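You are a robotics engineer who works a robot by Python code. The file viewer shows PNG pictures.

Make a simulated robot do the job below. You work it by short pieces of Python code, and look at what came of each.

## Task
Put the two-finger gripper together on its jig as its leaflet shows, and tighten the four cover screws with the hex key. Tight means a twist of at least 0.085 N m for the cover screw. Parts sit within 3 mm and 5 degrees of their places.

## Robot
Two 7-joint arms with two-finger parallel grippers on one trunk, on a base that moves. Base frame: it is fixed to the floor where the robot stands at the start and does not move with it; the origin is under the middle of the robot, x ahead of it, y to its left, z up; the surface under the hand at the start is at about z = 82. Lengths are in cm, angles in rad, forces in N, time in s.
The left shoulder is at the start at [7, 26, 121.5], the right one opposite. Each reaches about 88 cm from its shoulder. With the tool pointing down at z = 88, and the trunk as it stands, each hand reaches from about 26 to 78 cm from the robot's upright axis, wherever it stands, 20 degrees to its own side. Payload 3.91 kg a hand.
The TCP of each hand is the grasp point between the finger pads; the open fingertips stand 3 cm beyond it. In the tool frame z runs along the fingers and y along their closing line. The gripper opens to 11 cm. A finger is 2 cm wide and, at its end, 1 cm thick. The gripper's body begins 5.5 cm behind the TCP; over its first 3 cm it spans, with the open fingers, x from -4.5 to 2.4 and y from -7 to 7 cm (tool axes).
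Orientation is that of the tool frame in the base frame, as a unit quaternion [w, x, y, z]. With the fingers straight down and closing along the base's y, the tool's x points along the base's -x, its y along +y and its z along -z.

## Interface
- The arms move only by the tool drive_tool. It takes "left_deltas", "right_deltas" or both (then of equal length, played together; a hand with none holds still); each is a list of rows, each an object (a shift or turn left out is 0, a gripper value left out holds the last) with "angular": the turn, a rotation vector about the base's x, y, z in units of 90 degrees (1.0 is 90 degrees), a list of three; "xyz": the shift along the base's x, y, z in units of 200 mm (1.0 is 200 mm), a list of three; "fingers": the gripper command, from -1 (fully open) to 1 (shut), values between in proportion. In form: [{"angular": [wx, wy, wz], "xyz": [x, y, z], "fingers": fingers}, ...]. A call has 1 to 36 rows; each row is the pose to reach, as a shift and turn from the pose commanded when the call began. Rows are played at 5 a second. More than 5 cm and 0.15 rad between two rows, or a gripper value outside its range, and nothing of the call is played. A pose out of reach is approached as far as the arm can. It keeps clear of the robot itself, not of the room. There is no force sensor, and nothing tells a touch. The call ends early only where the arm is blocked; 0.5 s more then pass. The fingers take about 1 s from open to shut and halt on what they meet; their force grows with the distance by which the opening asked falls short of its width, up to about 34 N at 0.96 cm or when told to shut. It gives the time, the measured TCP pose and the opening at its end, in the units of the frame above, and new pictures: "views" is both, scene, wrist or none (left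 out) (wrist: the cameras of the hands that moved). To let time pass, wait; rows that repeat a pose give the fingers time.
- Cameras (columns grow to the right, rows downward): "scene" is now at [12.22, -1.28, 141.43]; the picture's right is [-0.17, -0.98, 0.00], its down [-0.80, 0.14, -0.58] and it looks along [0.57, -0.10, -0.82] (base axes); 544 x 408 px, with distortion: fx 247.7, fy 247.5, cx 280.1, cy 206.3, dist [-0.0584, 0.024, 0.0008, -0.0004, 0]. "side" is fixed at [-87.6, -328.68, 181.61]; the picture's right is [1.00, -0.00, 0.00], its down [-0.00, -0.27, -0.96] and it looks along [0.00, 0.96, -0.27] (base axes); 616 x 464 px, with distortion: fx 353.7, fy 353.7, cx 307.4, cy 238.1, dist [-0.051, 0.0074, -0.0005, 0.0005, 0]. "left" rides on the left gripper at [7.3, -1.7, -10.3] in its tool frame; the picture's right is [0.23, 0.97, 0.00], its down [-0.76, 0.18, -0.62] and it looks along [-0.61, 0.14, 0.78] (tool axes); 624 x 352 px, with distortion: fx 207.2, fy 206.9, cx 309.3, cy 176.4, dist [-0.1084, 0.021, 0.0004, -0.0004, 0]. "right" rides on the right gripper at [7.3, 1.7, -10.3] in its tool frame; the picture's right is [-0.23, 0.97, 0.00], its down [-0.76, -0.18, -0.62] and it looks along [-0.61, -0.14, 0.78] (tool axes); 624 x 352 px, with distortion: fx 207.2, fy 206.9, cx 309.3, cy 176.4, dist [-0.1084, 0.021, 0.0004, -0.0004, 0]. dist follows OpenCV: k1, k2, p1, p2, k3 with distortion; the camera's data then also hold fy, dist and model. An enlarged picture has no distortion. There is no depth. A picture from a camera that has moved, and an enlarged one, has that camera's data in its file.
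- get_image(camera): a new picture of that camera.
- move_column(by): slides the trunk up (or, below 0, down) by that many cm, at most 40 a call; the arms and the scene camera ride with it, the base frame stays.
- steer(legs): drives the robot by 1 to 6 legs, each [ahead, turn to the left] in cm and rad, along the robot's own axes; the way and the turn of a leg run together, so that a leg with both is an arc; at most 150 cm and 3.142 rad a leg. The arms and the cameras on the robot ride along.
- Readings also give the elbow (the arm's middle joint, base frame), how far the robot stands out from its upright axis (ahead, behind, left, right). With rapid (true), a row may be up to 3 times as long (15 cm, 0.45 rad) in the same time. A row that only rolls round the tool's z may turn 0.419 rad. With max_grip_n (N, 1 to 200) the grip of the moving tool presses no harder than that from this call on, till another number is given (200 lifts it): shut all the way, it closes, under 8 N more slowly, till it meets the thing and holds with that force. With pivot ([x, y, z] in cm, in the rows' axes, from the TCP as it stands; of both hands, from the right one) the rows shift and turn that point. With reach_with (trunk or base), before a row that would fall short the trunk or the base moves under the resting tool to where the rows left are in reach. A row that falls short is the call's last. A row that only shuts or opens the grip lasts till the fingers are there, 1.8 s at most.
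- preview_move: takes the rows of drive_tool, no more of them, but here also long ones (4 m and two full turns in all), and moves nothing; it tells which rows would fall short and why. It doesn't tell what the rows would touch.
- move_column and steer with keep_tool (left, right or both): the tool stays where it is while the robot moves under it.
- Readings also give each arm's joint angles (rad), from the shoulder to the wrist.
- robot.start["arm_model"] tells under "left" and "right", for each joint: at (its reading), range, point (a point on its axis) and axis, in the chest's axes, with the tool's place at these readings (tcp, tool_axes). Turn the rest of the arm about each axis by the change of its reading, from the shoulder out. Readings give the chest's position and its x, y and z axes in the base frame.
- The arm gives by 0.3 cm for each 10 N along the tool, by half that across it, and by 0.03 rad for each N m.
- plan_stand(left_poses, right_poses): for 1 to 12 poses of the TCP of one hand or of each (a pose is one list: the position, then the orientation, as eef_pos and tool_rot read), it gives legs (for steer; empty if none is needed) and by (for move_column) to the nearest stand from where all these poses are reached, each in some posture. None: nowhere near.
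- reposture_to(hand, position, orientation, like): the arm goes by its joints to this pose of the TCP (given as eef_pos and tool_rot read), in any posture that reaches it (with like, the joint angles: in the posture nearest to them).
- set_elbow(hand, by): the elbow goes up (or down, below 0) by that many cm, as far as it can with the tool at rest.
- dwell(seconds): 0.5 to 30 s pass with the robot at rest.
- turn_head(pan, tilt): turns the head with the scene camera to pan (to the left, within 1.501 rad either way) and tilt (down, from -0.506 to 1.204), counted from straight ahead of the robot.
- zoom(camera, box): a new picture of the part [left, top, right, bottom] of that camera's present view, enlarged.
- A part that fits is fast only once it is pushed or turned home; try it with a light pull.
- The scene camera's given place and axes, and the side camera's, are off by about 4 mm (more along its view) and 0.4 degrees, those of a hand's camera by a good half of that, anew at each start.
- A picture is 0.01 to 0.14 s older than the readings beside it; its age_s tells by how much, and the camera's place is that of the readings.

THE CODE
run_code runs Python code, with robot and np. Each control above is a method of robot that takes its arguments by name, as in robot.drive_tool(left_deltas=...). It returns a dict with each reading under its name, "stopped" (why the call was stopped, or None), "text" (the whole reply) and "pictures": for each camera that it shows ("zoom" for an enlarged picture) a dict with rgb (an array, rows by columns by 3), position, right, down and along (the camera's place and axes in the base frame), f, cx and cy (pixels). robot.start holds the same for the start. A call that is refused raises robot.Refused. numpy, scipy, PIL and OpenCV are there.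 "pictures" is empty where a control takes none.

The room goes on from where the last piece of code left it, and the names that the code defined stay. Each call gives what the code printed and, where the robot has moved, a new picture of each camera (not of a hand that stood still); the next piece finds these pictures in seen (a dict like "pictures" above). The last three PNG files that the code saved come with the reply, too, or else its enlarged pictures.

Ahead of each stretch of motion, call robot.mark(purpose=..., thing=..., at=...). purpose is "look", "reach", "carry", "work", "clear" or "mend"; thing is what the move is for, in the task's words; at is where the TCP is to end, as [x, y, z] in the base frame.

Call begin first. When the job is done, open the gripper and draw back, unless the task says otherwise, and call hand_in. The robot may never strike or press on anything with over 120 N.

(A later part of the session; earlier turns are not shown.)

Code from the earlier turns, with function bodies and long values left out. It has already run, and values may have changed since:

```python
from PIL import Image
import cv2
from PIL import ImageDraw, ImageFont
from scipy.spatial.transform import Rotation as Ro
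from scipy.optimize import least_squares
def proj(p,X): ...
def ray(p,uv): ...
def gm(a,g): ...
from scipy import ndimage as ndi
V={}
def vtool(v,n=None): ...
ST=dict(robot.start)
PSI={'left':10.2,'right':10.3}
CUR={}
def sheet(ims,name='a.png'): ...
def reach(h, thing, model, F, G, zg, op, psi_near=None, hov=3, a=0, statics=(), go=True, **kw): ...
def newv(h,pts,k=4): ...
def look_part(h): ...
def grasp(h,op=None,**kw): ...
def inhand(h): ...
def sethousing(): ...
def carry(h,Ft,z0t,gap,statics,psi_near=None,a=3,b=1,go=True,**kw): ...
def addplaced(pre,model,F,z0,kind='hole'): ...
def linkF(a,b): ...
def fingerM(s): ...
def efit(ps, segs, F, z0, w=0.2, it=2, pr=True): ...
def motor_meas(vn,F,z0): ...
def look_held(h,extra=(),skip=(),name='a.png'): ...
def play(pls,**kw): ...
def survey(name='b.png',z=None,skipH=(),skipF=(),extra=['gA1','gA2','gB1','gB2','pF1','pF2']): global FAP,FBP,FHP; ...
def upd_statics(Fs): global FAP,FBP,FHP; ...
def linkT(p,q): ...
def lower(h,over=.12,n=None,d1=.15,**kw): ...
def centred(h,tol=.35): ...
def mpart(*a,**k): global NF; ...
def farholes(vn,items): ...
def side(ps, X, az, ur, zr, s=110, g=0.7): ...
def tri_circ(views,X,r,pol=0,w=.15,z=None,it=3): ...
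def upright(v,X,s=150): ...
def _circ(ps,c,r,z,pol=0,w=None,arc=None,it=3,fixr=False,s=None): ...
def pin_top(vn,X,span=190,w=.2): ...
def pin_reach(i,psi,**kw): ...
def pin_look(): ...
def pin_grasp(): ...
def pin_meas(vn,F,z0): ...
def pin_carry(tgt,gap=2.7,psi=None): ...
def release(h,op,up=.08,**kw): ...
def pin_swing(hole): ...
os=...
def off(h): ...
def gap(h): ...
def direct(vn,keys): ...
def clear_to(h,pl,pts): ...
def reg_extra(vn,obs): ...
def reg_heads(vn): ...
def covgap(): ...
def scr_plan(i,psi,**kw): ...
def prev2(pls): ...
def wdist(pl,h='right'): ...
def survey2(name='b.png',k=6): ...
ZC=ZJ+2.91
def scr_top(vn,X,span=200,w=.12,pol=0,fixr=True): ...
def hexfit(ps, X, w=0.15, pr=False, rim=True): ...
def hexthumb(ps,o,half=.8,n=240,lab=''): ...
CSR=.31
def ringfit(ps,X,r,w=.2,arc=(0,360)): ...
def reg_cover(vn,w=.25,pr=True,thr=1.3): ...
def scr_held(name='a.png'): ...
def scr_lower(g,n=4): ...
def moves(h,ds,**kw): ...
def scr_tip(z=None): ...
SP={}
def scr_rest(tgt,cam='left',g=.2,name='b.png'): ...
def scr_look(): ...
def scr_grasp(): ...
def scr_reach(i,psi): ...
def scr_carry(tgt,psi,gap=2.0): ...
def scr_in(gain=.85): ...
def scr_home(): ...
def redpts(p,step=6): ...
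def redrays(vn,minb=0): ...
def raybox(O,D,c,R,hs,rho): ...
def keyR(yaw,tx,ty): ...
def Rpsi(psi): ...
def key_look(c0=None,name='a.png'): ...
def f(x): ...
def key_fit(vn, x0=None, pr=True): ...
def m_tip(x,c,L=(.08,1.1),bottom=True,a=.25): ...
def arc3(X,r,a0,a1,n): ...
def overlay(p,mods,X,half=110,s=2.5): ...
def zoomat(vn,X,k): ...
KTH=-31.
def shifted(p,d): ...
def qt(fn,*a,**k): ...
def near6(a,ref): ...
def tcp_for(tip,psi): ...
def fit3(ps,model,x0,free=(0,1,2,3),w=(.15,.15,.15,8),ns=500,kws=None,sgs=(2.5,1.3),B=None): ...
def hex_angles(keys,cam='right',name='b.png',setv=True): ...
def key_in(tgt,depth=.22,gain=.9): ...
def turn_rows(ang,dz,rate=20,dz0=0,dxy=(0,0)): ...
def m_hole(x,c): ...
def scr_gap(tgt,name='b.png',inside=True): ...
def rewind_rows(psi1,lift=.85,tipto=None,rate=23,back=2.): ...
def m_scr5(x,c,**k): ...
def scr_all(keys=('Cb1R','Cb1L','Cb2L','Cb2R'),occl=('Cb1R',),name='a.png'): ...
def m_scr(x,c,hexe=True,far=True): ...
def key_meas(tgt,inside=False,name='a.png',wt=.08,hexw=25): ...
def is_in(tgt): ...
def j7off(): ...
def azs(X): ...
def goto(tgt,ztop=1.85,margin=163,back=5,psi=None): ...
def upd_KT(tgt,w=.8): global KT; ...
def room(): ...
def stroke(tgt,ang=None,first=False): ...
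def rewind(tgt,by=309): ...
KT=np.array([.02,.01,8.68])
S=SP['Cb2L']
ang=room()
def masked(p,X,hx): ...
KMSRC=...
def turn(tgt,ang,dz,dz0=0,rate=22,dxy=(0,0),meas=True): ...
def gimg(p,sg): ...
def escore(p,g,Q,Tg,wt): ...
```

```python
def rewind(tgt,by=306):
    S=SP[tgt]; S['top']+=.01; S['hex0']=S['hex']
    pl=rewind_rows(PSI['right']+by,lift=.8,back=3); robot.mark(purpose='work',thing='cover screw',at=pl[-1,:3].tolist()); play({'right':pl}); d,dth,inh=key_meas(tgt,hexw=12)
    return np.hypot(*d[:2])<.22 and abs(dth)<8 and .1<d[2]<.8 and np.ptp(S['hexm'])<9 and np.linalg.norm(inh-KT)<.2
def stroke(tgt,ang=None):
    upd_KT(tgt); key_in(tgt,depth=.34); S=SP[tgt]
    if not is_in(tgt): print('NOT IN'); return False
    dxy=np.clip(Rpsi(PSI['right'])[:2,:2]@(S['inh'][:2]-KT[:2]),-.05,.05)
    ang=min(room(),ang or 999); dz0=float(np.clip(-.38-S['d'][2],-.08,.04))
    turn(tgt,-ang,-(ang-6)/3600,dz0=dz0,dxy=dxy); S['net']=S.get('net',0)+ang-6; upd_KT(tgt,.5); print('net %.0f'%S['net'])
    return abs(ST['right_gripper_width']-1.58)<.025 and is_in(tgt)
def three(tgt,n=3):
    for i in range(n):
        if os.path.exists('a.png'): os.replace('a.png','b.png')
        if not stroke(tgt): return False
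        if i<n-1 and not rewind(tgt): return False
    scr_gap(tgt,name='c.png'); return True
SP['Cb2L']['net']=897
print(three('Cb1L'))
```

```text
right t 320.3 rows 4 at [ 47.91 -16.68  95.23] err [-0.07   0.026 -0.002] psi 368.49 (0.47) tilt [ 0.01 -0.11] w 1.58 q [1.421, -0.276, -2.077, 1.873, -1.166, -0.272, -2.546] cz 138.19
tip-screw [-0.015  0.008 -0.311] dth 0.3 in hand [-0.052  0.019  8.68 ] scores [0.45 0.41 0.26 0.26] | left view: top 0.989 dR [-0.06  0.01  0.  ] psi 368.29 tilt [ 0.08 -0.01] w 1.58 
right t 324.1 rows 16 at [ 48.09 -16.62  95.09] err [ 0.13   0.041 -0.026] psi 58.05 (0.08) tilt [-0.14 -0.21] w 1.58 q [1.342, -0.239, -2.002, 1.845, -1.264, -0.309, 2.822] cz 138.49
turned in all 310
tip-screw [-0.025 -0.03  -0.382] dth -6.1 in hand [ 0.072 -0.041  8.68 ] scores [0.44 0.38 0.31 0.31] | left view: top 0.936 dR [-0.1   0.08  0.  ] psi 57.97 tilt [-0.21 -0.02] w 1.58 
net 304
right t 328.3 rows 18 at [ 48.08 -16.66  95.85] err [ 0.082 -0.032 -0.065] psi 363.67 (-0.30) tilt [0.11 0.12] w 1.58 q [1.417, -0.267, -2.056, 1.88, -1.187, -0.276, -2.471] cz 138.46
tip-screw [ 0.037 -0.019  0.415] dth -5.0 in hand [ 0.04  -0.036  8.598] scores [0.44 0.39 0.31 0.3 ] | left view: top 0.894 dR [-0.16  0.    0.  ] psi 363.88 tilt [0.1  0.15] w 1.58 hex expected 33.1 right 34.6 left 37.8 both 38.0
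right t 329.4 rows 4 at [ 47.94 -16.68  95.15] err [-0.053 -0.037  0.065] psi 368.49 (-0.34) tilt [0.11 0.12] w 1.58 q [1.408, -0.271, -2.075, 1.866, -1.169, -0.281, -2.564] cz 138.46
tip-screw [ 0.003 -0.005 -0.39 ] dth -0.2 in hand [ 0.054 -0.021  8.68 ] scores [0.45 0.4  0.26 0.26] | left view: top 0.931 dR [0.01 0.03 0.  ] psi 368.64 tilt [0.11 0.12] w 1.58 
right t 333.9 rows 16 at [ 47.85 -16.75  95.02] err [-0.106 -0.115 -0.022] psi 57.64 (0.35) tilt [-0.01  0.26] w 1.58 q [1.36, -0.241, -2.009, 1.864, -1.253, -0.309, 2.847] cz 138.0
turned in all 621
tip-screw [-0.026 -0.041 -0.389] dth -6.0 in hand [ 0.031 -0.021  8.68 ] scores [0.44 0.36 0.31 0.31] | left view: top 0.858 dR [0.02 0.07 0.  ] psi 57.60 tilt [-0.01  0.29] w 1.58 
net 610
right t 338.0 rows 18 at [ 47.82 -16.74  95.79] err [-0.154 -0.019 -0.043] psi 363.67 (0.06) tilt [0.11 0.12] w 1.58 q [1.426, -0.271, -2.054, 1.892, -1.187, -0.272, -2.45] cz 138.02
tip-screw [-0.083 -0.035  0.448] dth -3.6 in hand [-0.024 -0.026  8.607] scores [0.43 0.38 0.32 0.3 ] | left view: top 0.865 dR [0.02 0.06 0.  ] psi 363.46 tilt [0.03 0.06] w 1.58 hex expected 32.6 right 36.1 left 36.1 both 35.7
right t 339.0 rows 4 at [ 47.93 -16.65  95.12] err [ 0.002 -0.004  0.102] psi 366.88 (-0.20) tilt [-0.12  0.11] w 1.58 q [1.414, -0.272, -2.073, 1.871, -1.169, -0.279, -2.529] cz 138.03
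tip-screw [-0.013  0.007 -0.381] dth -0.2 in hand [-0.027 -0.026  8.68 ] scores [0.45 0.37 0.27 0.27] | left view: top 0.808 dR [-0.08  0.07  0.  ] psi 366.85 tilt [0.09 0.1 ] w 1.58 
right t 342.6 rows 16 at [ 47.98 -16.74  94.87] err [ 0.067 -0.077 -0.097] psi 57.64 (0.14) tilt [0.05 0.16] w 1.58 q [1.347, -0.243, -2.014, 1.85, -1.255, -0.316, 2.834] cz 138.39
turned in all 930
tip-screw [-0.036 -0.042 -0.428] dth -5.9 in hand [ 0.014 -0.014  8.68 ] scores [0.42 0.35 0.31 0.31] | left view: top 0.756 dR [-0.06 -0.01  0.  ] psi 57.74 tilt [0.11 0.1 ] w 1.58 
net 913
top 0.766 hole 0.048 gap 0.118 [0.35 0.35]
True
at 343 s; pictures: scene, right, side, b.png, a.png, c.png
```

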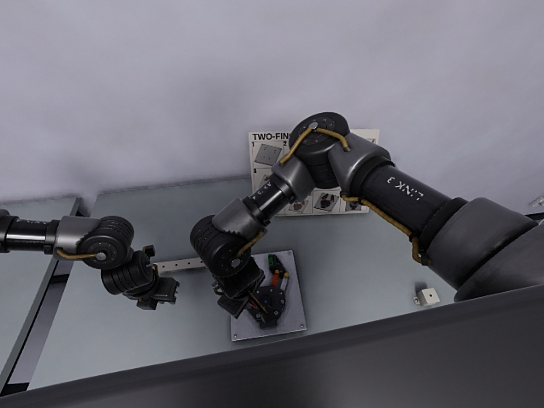

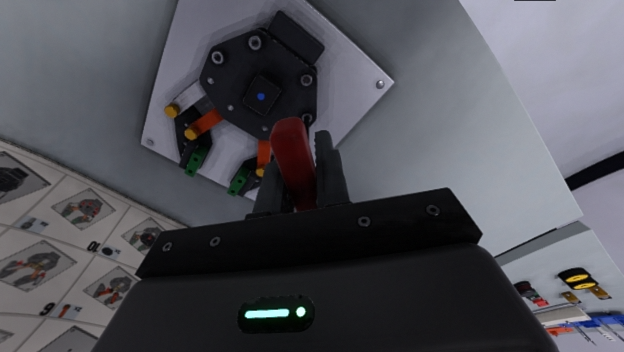

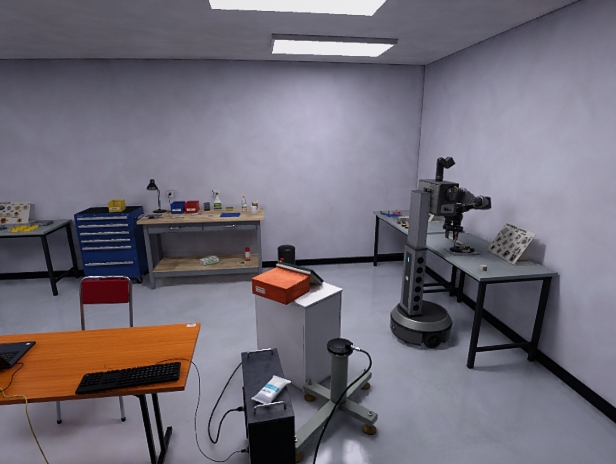

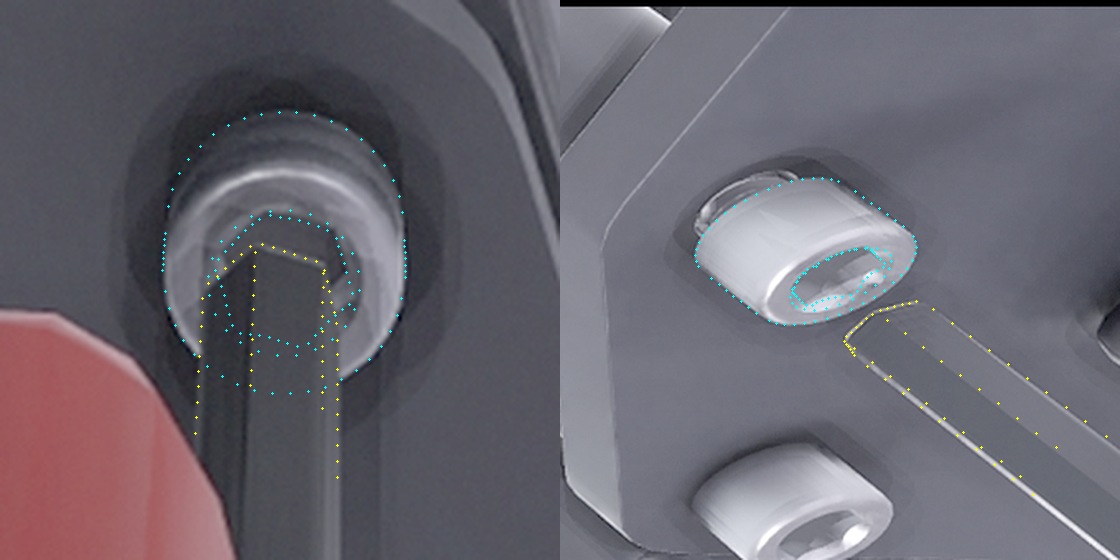

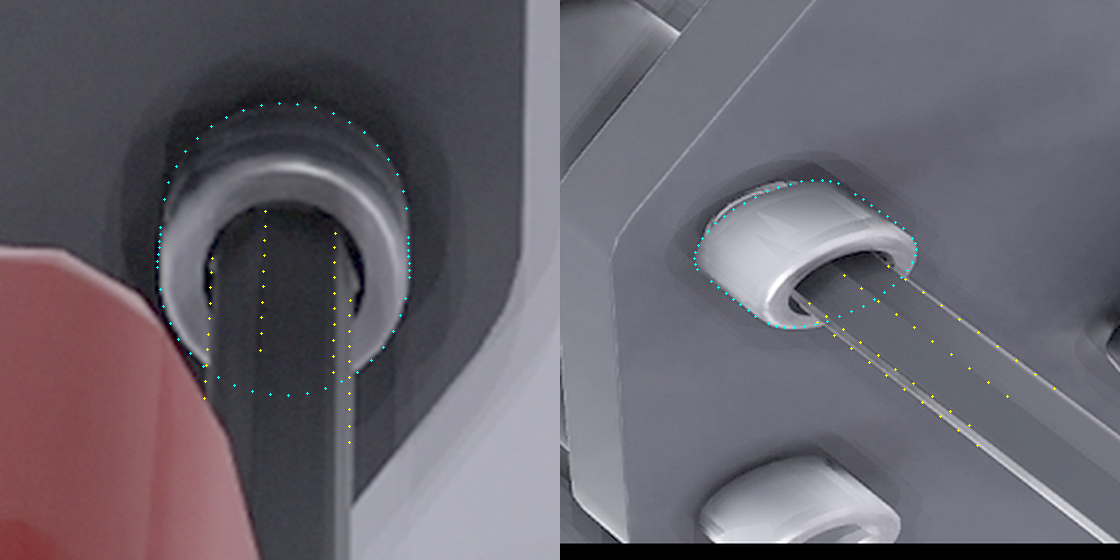

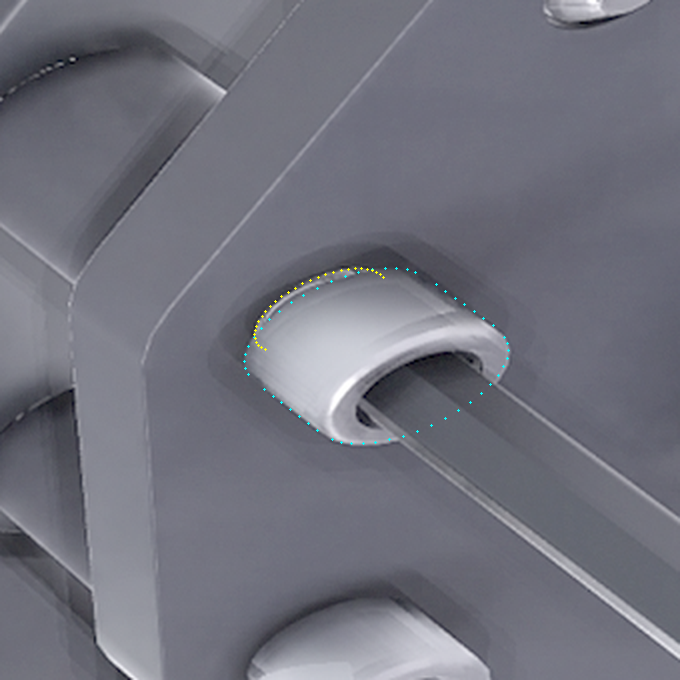

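```python
print(ST['t'],CUR['right'],PSI['right'],ST['right_gripper_width'],{k:(round(SP[k].get('net',0)),round(SP[k]['top']-ZC,2),round(SP[k]['hex'],1)) for k in SP})
if abs(ST['t']-342.6)<.2:
    SP['Cb1L']['hex']=(PSI['right']+KTH+9)%60
    print(goto('Cb2R',back=4))
```

```text
342.6 [ 47.909 -16.694  94.92 ] 57.742184977172116 1.58 {'Cb1R': (909, 0.75, np.float64(36.7)), 'Cb2R': (0, 0.99, 44.0), 'Cb2L': (897, np.float64(0.76), np.float64(39.4)), 'Cb1L': (913, np.float64(0.76), np.float64(32.6))}
to psi 375.0, offset 217 23
right t 347.5 rows 23 at [ 46.29 -24.19  96.01] err [ 0.01  -0.107  0.009] psi 374.95 (-0.05) tilt [-0.24  0.08] w 1.58 q [1.443, -0.178, -2.14, 2.145, -1.161, -0.393, -2.517] cz 138.06
tip-screw [0.083 0.048 0.406] dth 1.3 in hand [-0.065 -0.011  8.668] scores [0.48 0.34 0.38 0.4 ] | left view: top 1.006 dR [0.02 0.1  0.  ] psi 374.85 tilt [-0.23 -0.  ] w 1.58 hex expected 44.0 right 45.1 left 40.4 both 42.6
True
at 348 s; pictures: scene, right, side, a.png
```

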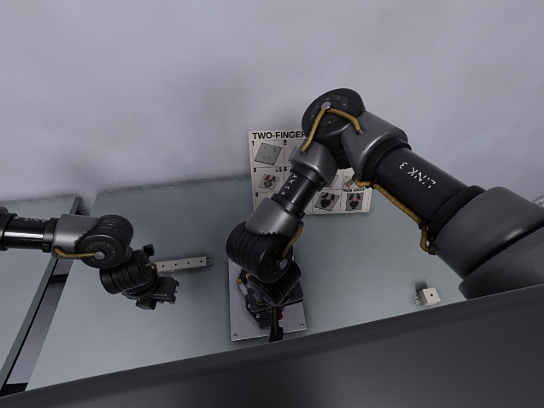

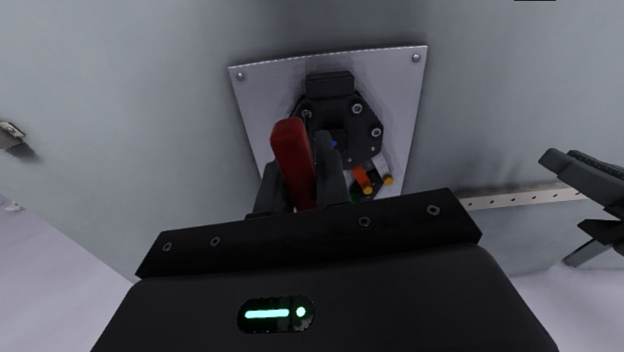

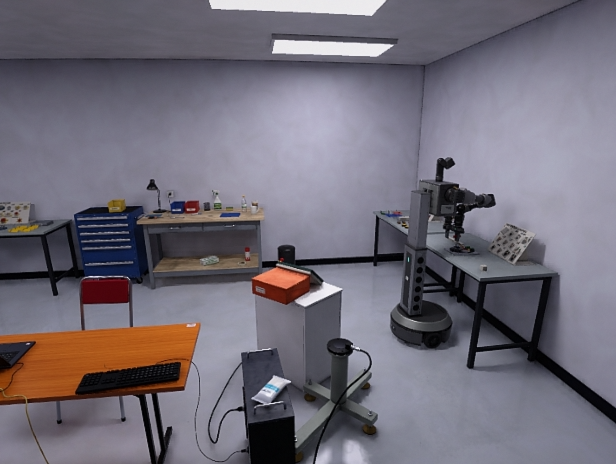

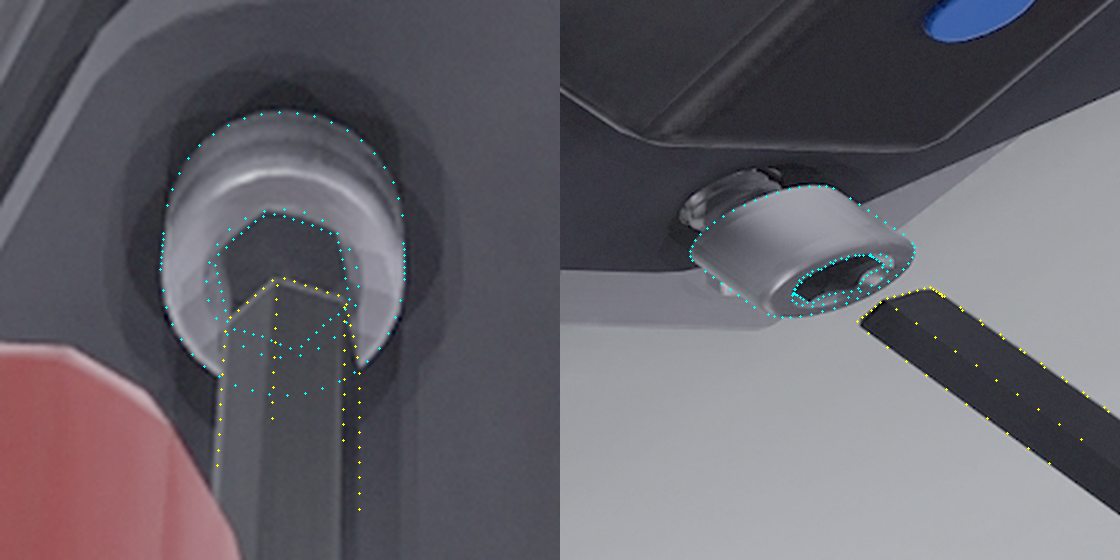

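```python
def rewind(tgt,by=308):
    S=SP[tgt]; S['top']+=.01; S['hex']=(PSI['right']+KTH+8)%60; S['hex0']=S['hex']
    pl=rewind_rows(PSI['right']+by,lift=.8,back=4); robot.mark(purpose='work',thing='cover screw',at=pl[-1,:3].tolist()); play({'right':pl}); d,dth,inh=key_meas(tgt,hexw=12)
    return np.hypot(*d[:2])<.22 and abs(dth)<8 and .1<d[2]<.8 and np.ptp(S['hexm'])<9 and np.linalg.norm(inh-KT)<.2
SP['Cb2R']['dth']=.4
print(three('Cb2R'))
```

```text
right t 348.6 rows 4 at [ 46.35 -24.11  95.22] err [ 0.09  -0.008 -0.009] psi 374.70 (0.26) tilt [-0.38  0.3 ] w 1.58 q [1.428, -0.173, -2.15, 2.135, -1.154, -0.408, -2.532] cz 138.06
tip-screw [ 0.002 -0.03  -0.308] dth 1.3 in hand [-0.021  0.01   8.68 ] scores [0.48 0.32 0.37 0.37] | left view: top 0.986 dR [-0.05 -0.02  0.  ] psi 374.83 tilt [-0.11  0.19] w 1.58 
right t 352.3 rows 16 at [ 46.37 -24.12  95.09] err [ 0.102  0.081 -0.027] psi 65.35 (0.02) tilt [0. 0.] w 1.58 q [1.358, -0.14, -2.082, 2.121, -1.262, -0.428, 2.861] cz 138.22
turned in all 309
tip-screw [-0.022 -0.054 -0.377] dth -6.1 in hand [0.016 0.022 8.68 ] scores [0.48 0.32 0.36 0.36] | left view: top 0.918 dR [-0.04  0.    0.  ] psi 65.27 tilt [-0.04  0.02] w 1.58 
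net 304
right t 356.3 rows 18 at [ 46.29 -24.08  96.01] err [0.008 0.064 0.09 ] psi 373.10 (-0.17) tilt [-0.13  0.1 ] w 1.58 q [1.428, -0.173, -2.129, 2.149, -1.185, -0.405, -2.48] cz 138.22
tip-screw [ 0.038 -0.033  0.512] dth 0.3 in hand [-0.051  0.018  8.679] scores [0.47 0.33 0.37 0.38] | left view: top 0.940 dR [-0.03 -0.15  0.  ] psi 373.09 tilt [0.1 0.2] w 1.58 hex expected 42.3 right 42.6 left 41.8 both 41.7
right t 357.4 rows 4 at [ 46.28 -24.2   95.24] err [ 0.053 -0.036  0.075] psi 372.97 (0.21) tilt [-0.24  0.09] w 1.58 q [1.408, -0.168, -2.142, 2.129, -1.176, -0.419, -2.499] cz 138.22
tip-screw [ 0.002 -0.026 -0.313] dth 0.2 in hand [-0.028  0.007  8.68 ] scores [0.47 0.31 0.37 0.37] | left view: top 0.917 dR [-0.01 -0.02  0.  ] psi 372.98 tilt [-0.03  0.26] w 1.58 
right t 360.8 rows 15 at [ 46.17 -24.07  94.96] err [-0.111  0.141 -0.083] psi 64.58 (-0.78) tilt [0. 0.] w 1.58 q [1.377, -0.157, -2.117, 2.117, -1.218, -0.428, 2.873] cz 138.34
turned in all 618
tip-screw [-0.029 -0.045 -0.413] dth -6.0 in hand [ 0.006 -0.012  8.68 ] scores [0.47 0.3  0.34 0.34] | left view: top 0.870 dR [ 0.02 -0.02  0.  ] psi 64.55 tilt [0.09 0.02] w 1.58 
net 605
right t 364.8 rows 18 at [ 46.2  -24.11  95.7 ] err [-0.022  0.016 -0.11 ] psi 373.21 (0.66) tilt [-0.03  0.23] w 1.58 q [1.449, -0.188, -2.164, 2.143, -1.136, -0.405, -2.485] cz 138.19
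tip-screw [ 0.065 -0.045  0.342] dth 2.9 in hand [-0.033 -0.002  8.598] scores [0.45 0.32 0.37 0.37] | left view: top 0.844 dR [ 0.05 -0.04  0.  ] psi 373.25 tilt [0.12 0.24] w 1.58 hex expected 41.6 right 39.6 left 39.3 both 39.3
right t 366.1 rows 4 at [ 46.19 -24.18  95.  ] err [-0.05  -0.033 -0.01 ] psi 370.21 (-0.11) tilt [0.08 0.35] w 1.58 q [1.429, -0.187, -2.173, 2.129, -1.134, -0.419, -2.447] cz 138.19
tip-screw [-0.041 -0.025 -0.417] dth -0.1 in hand [-0.023  0.001  8.68 ] scores [0.45 0.3  0.37 0.37] | left view: top 0.847 dR [0.05 0.03 0.  ] psi 370.26 tilt [0.1  0.27] w 1.58 
right t 369.6 rows 15 at [ 46.23 -24.16  94.96] err [ 0.016  0.034 -0.01 ] psi 65.60 (-0.02) tilt [-0.16  0.03] w 1.58 q [1.368, -0.152, -2.103, 2.119, -1.237, -0.428, 2.857] cz 138.24
turned in all 923
tip-screw [-0.022 -0.052 -0.408] dth -6.0 in hand [ 0.035 -0.01   8.68 ] scores [0.45 0.31 0.35 0.35] | left view: top 0.764 dR [0.07 0.06 0.  ] psi 65.56 tilt [-0.03 -0.04] w 1.58 
net 904
top 0.771 hole 0.134 gap 0.037 [0.32 0.29]
True
at 370 s; pictures: scene, right, side, b.png, a.png, c.png
```

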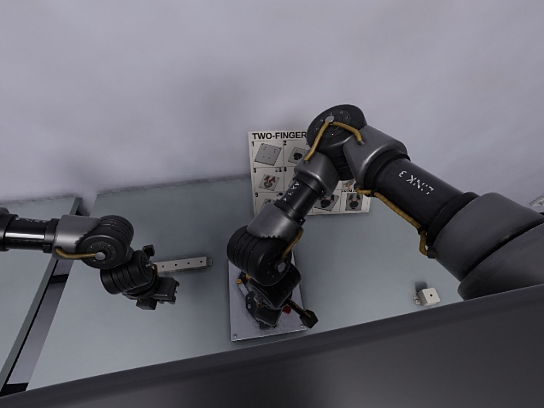

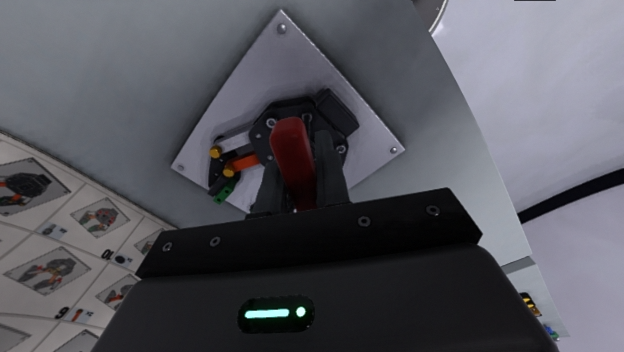

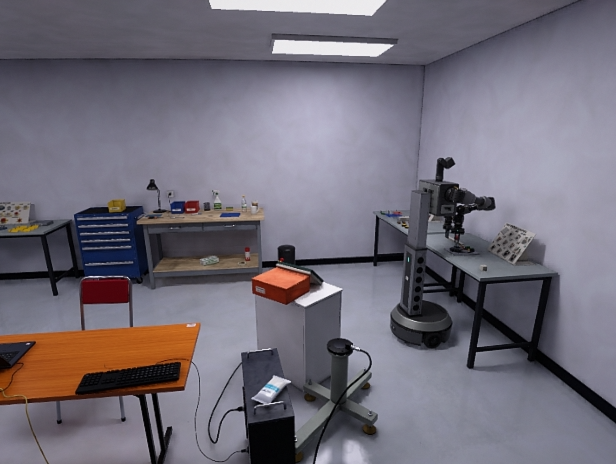

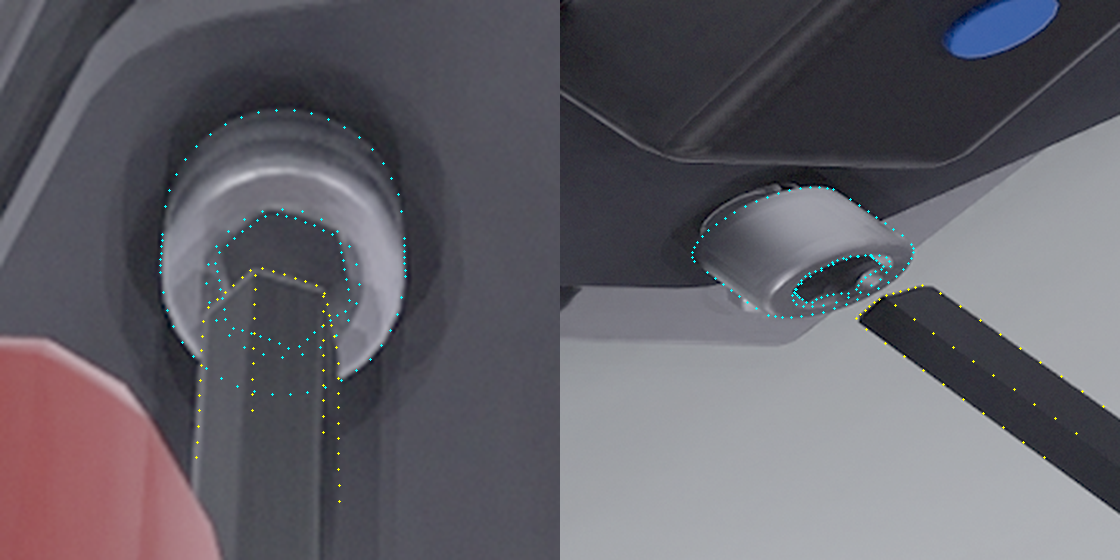

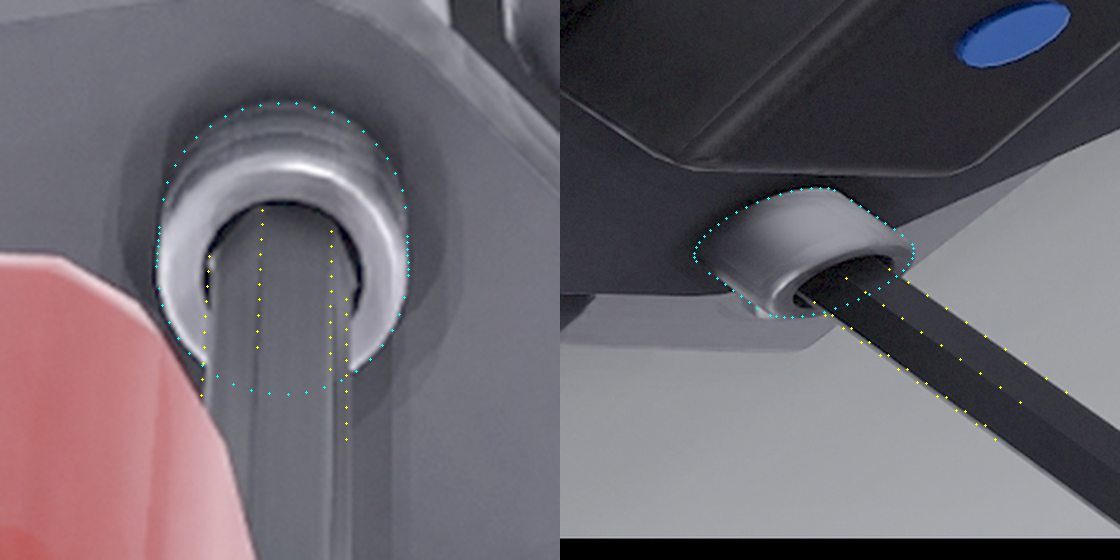

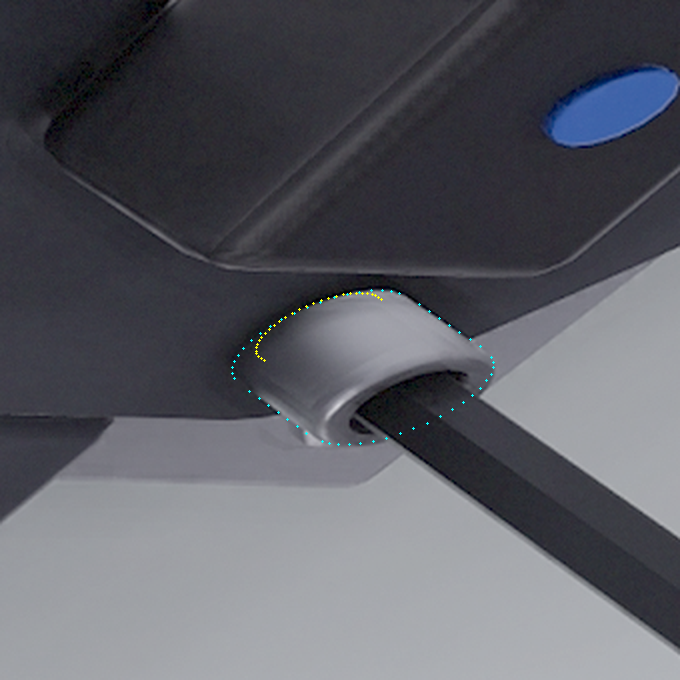

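```python
def step(tgt,ang,rate=20):
    S=SP[tgt]; pl=turn_rows(-ang,-ang/3600,rate); p0=PSI['right']; c=CUR['right'].copy(); robot.mark(purpose='work',thing='cover screw',at=pl[-1,:3].tolist())
    qt(play,{'right':pl}); a=p0-PSI['right']; S['turned']+=a; S['net']+=a; S['top']-=ang/3600; w=ST['right_gripper_width']
    print('step %.0f (got %.1f) net %.0f psi %.1f w %.2f z %.2f'%(ang,a,S['net'],PSI['right'],w,CUR['right'][2]),ST['stopped'] or ''); return w
ok=rewind('Cb2R')
if ok:
    os.replace('a.png','b.png')
    if stroke('Cb2R',ang=150):
        while room()>20 and step('Cb2R',min(55,room()))<1.605: pass
        key_meas('Cb2R',inside=True); scr_gap('Cb1L',name='c.png',inside=False)
```

```text
right t 373.5 rows 18 at [ 46.31 -24.19  95.68] err [ 0.033 -0.08  -0.062] psi 373.55 (-0.00) tilt [0.07 0.35] w 1.58 q [1.443, -0.183, -2.152, 2.15, -1.154, -0.407, -2.485] cz 138.17
tip-screw [ 0.025 -0.     0.454] dth 1.0 in hand [-0.006  0.002  8.542] scores [0.42 0.33 0.38 0.39] | left view: top 0.688 dR [-0.01  0.09  0.  ] psi 373.51 tilt [0.09 0.23] w 1.58 hex expected 42.6 right 42.3 left 41.2 both 41.5
right t 374.8 rows 4 at [ 46.17 -24.17  95.06] err [-0.098 -0.031  0.179] psi 372.63 (0.10) tilt [-0.03  0.23] w 1.58 q [1.426, -0.183, -2.162, 2.131, -1.148, -0.417, -2.487] cz 138.17
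tip-screw [-0.023  0.015 -0.327] dth 0.1 in hand [-0.029 -0.016  8.68 ] scores [0.44 0.31 0.36 0.36] | left view: top 0.679 dR [0.02 0.02 0.  ] psi 372.59 tilt [0.12 0.25] w 1.58 
right t 376.8 rows 8 at [ 46.36 -24.23  94.86] err [ 0.113 -0.108 -0.08 ] psi 222.45 (-0.13) tilt [0.11 0.04] w 1.58 q [1.368, -0.15, -2.103, 2.121, -1.239, -0.431, 0.12] cz 138.14
turned in all 1073
tip-screw [ 0.01   0.011 -0.446] dth -6.1 in hand [-0.065 -0.068  8.68 ] scores [0.4  0.31 0.34 0.34] | left view: top 0.716 dR [0.02 0.18 0.  ] psi 222.39 tilt [0.11 0.01] w 1.58 
net 1048
step 55 (got 54.7) net 1102 psi 167.7 w 1.58 z 94.90 
step 55 (got 55.0) net 1157 psi 112.7 w 1.58 z 94.87 
step 48 (got 47.9) net 1205 psi 64.8 w 1.58 z 94.86 
tip-screw [-0.036 -0.046 -0.401] dth 16.5 in hand [ 0.016 -0.086  8.68 ] scores [0.38 0.32 0.33 0.33] | left view: top 0.675 dR [-0.01  0.1   0.  ] psi 64.91 tilt [0.34 0.11] w 1.58 
top 0.774 hole 0.039 gap 0.135 [0.35 0.34]
at 381 s; pictures: scene, side, b.png, a.png, c.png
```

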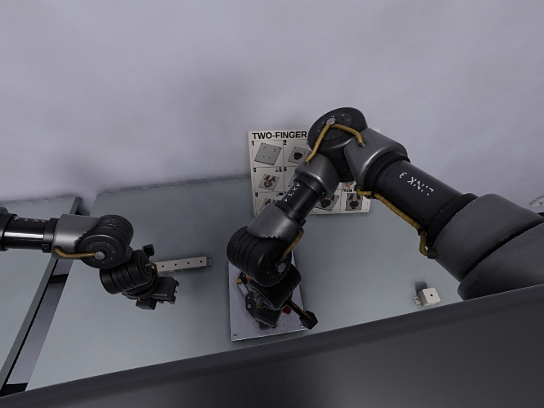

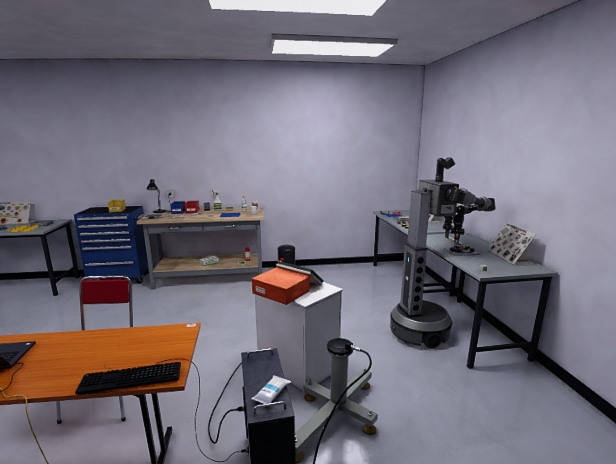

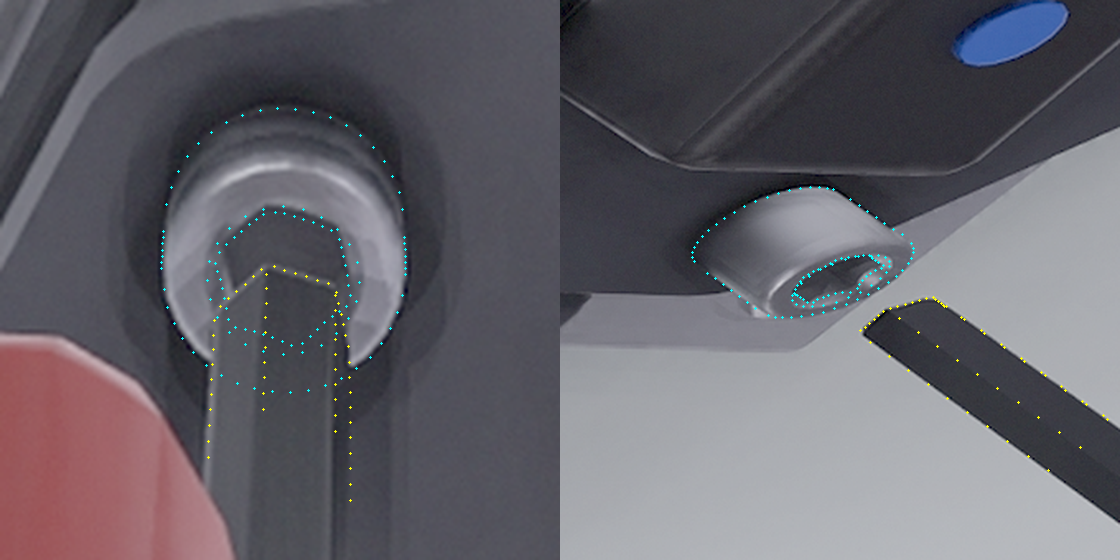

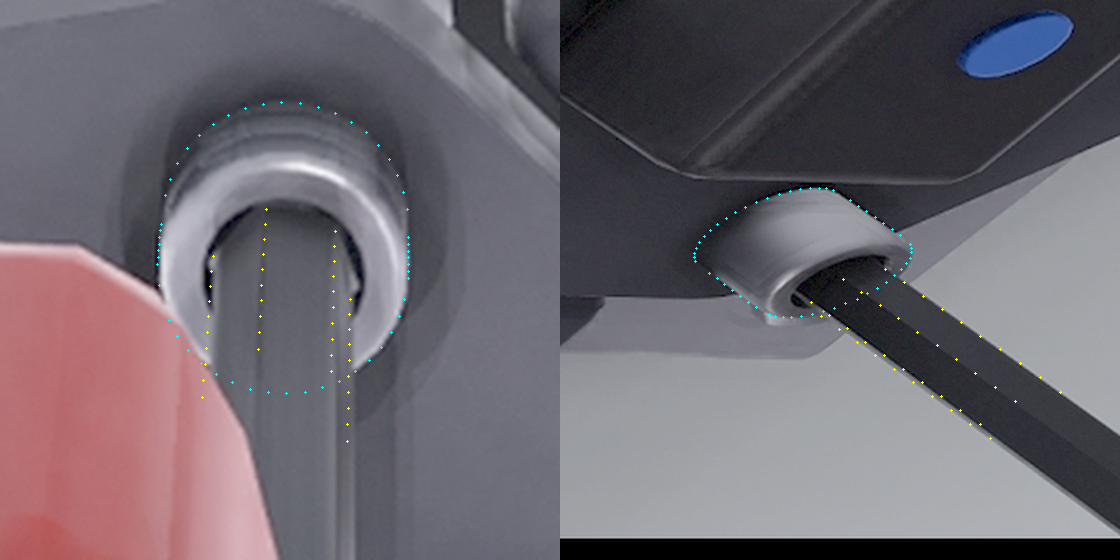

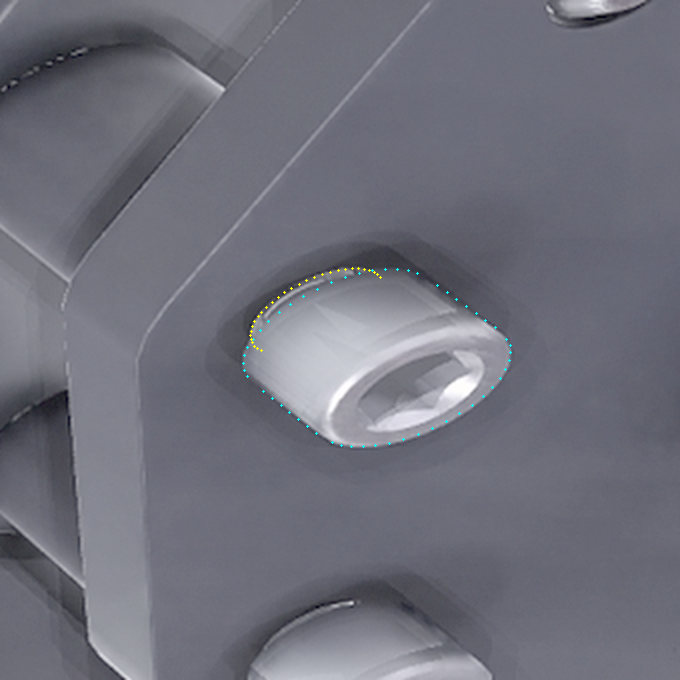

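```python
KT=np.array([0.0,-.02,8.60])
ok=rewind('Cb2R'); print(ok)
if ok:
    os.replace('a.png','b.png')
    if stroke('Cb2R',ang=100):
        while room()>12 and step('Cb2R',min(25,room()))<1.605: pass
        key_meas('Cb2R',inside=True)
```

```text
right t 384.8 rows 18 at [ 46.14 -24.24  95.6 ] err [ 0.001 -0.138 -0.075] psi 372.97 (0.06) tilt [-0.04  0.34] w 1.58 q [1.422, -0.175, -2.136, 2.147, -1.178, -0.412, -2.48] cz 138.12
tip-screw [-0.075 -0.113  0.443] dth -2.5 in hand [-0.068 -0.099  8.624] scores [0.41 0.29 0.38 0.38] | left view: top 0.674 dR [-0.04  0.02  0.  ] psi 373.07 tilt [0.05 0.28] w 1.58 hex expected 41.9 right 48.6 left 41.4 both 44.6
True
right t 386.5 rows 4 at [ 46.07 -24.13  94.86] err [-0.11  -0.057 -0.03 ] psi 375.63 (0.06) tilt [-0.23 -0.03] w 1.58 q [1.407, -0.175, -2.147, 2.119, -1.168, -0.415, -2.552] cz 138.12
tip-screw [-0.007  0.017 -0.305] dth 0.0 in hand [-0.021 -0.085  8.6  ] scores [0.37 0.31 0.36 0.36] | left view: top 0.657 dR [0.08 0.01 0.  ] psi 375.60 tilt [-0.14  0.09] w 1.58 
right t 388.2 rows 6 at [ 46.28 -23.97  94.8 ] err [-0.071  0.067 -0.   ] psi 275.11 (-0.50) tilt [-0.08 -0.08] w 1.58 q [1.388, -0.159, -2.119, 2.115, -1.208, -0.415, -0.803] cz 138.09
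turned in all 1331
tip-screw [-0.002 -0.007 -0.366] dth -6.0 in hand [-0.036 -0.06   8.6  ] scores [0.4  0.31 0.32 0.32] | left view: top 0.647 dR [ 0.03 -0.03  0.  ] psi 275.08 tilt [-0.14 -0.11] w 1.58 
net 1299
step 25 (got 24.5) net 1324 psi 250.6 w 1.58 z 94.80 
step 25 (got 25.2) net 1349 psi 225.4 w 1.58 z 94.79 
step 25 (got 25.3) net 1374 psi 200.2 w 1.58 z 94.76 
step 25 (got 24.9) net 1399 psi 175.3 w 1.58 z 94.75 
step 25 (got 24.8) net 1424 psi 150.5 w 1.58 z 94.75 
step 25 (got 25.1) net 1449 psi 125.4 w 1.58 z 94.74 
step 25 (got 24.9) net 1474 psi 100.5 w 1.58 z 94.68 
step 25 (got 24.5) net 1498 psi 75.9 w 1.72 z 94.67 
tip-screw [-0.054 -0.105 -0.402] dth -25.1 in hand [0.197 0.036 8.599] scores [0.41 0.31 0.35 0.35] | left view: top 0.577 dR [0.07 0.01 0.  ] psi 76.01 tilt [0.08 0.17] w 1.72
at 396 s; pictures: scene, right, side, b.png, a.png
```

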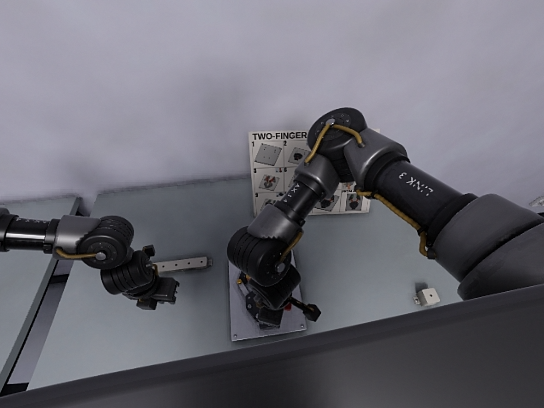

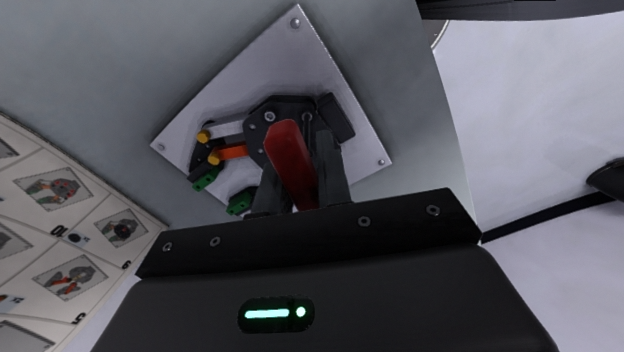

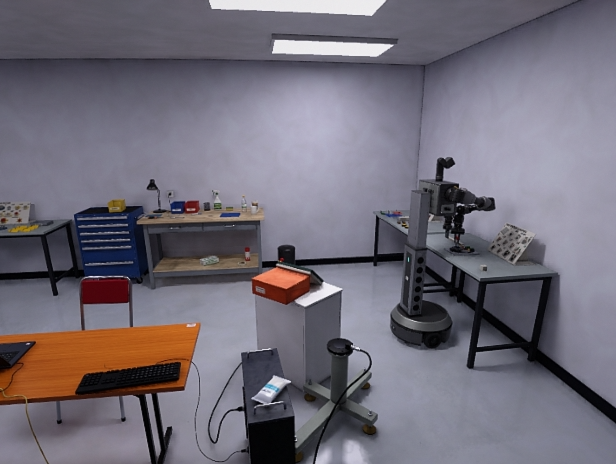

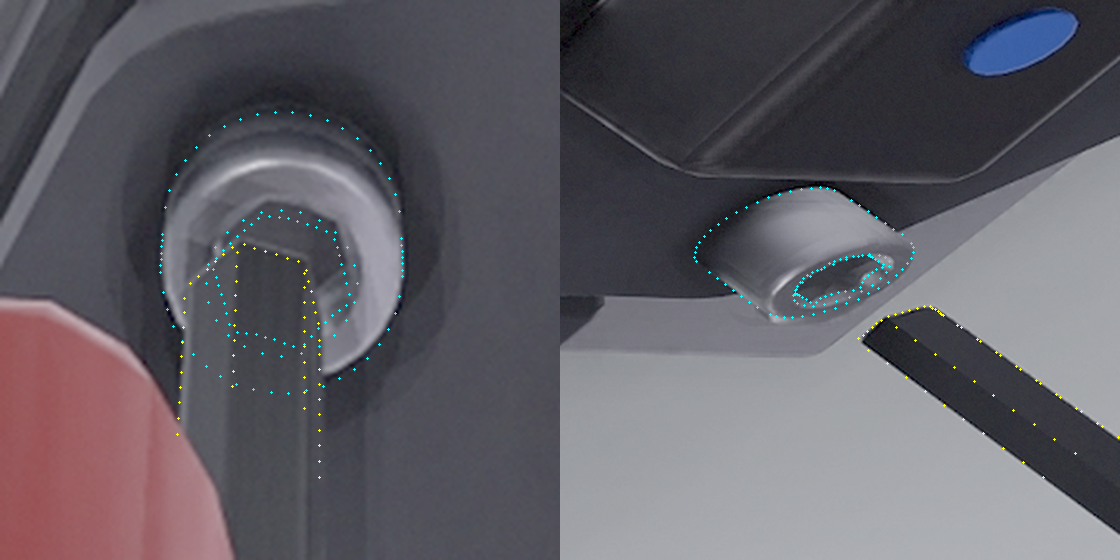

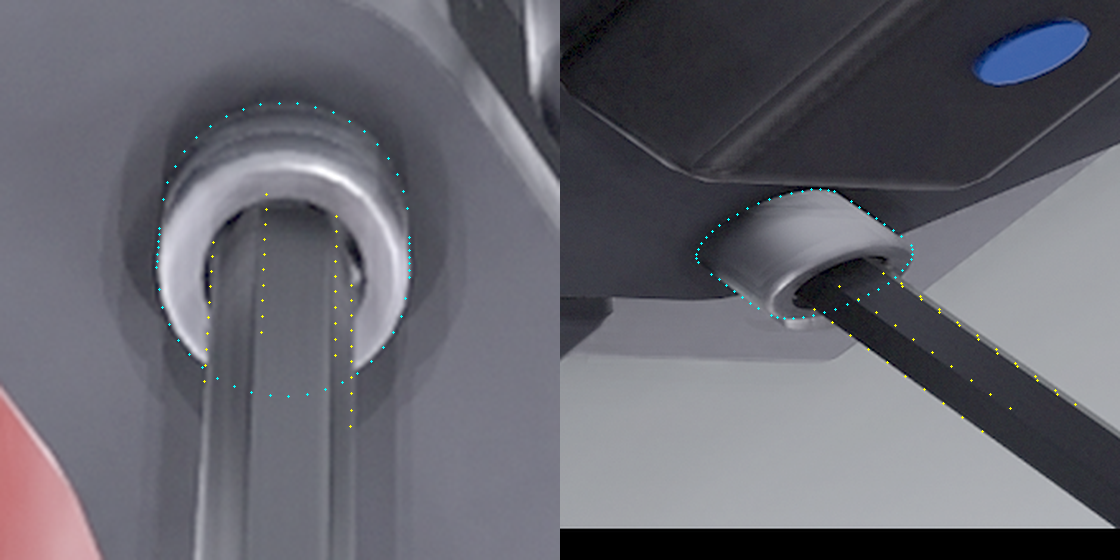

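```python
def redpts(p,step=6):
    im=ndi.gaussian_filter(p['rgb'].astype(np.float32),(.8,.8,0)); red=(im[...,0]-im[...,1:].mean(2))/(im.sum(2)/3+10)
    m=red>.5*np.percentile(red,97); m=ndi.binary_fill_holes(ndi.binary_opening(m,iterations=3))
    cs,_=cv2.findContours(m.astype(np.uint8),cv2.RETR_EXTERNAL,cv2.CHAIN_APPROX_NONE); H,W=m.shape
    if not cs: return np.zeros((0,3))
    c=max(cs,key=len)[::step,0]; c=c[(c.min(1)>8)&(c[:,0]<W-8)&(c[:,1]<H-8)]
    return np.c_[c,np.full(len(c),200.)]
def handle(name='a.png',x0=None):
    vn=newv('right',[],k=4); t,R=vtool(V[vn]); p=zoomat(vn,t+R@[2.2,0,-1.7],3.2); q=redpts(p,3); q=q[q[:,1]<235]
    O=np.repeat([(p['position']-t)@R],len(q),0); D=ray(p,q[:,:2])@R; x0=np.array([.1,0,-1.62,0,0,0.])
    def f(x): return np.r_[raybox(O,D,x[:3],Ro.from_rotvec(np.radians(x[3:])).as_matrix(),(3.814,.794,1.088),.532),(x-x0)*[.1,3,.05,.05,.01,.001]]
    s=least_squares(f,x0,loss='cauchy',f_scale=.015); print('handle in hand',s.x.round(2),len(O),np.median(np.abs(s.fun)).round(4))
    I=Image.fromarray(gm(p['rgb'],.5)).resize((1248,704)); Dw=ImageDraw.Draw(I)
    for u,v,_ in q: Dw.ellipse([2*u,2*v,2*u+2,2*v+2],fill=(255,255,0))
    I.save(name); return s.x
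x=handle(); th=np.radians(abs(x[5])); W=(ST['right_gripper_width']-1.58-1.6*(1/np.cos(th)-1))/np.tan(th); print('twist %.1f lever %.2f cm -> at least %.3f N m'%(np.degrees(th),W,.1*W))
scr_gap('Cb1L',name='c.png',inside=False)
```

```text
handle in hand [-0.09 -0.09 -1.33 -0.01  0.23 -4.97] 137 0.011
twist 5.0 lever 1.54 cm -> at least 0.154 N m
top 0.751 hole 0.011 gap 0.140 [0.35 0.34]
at 396 s; pictures: a.png, c.png
```

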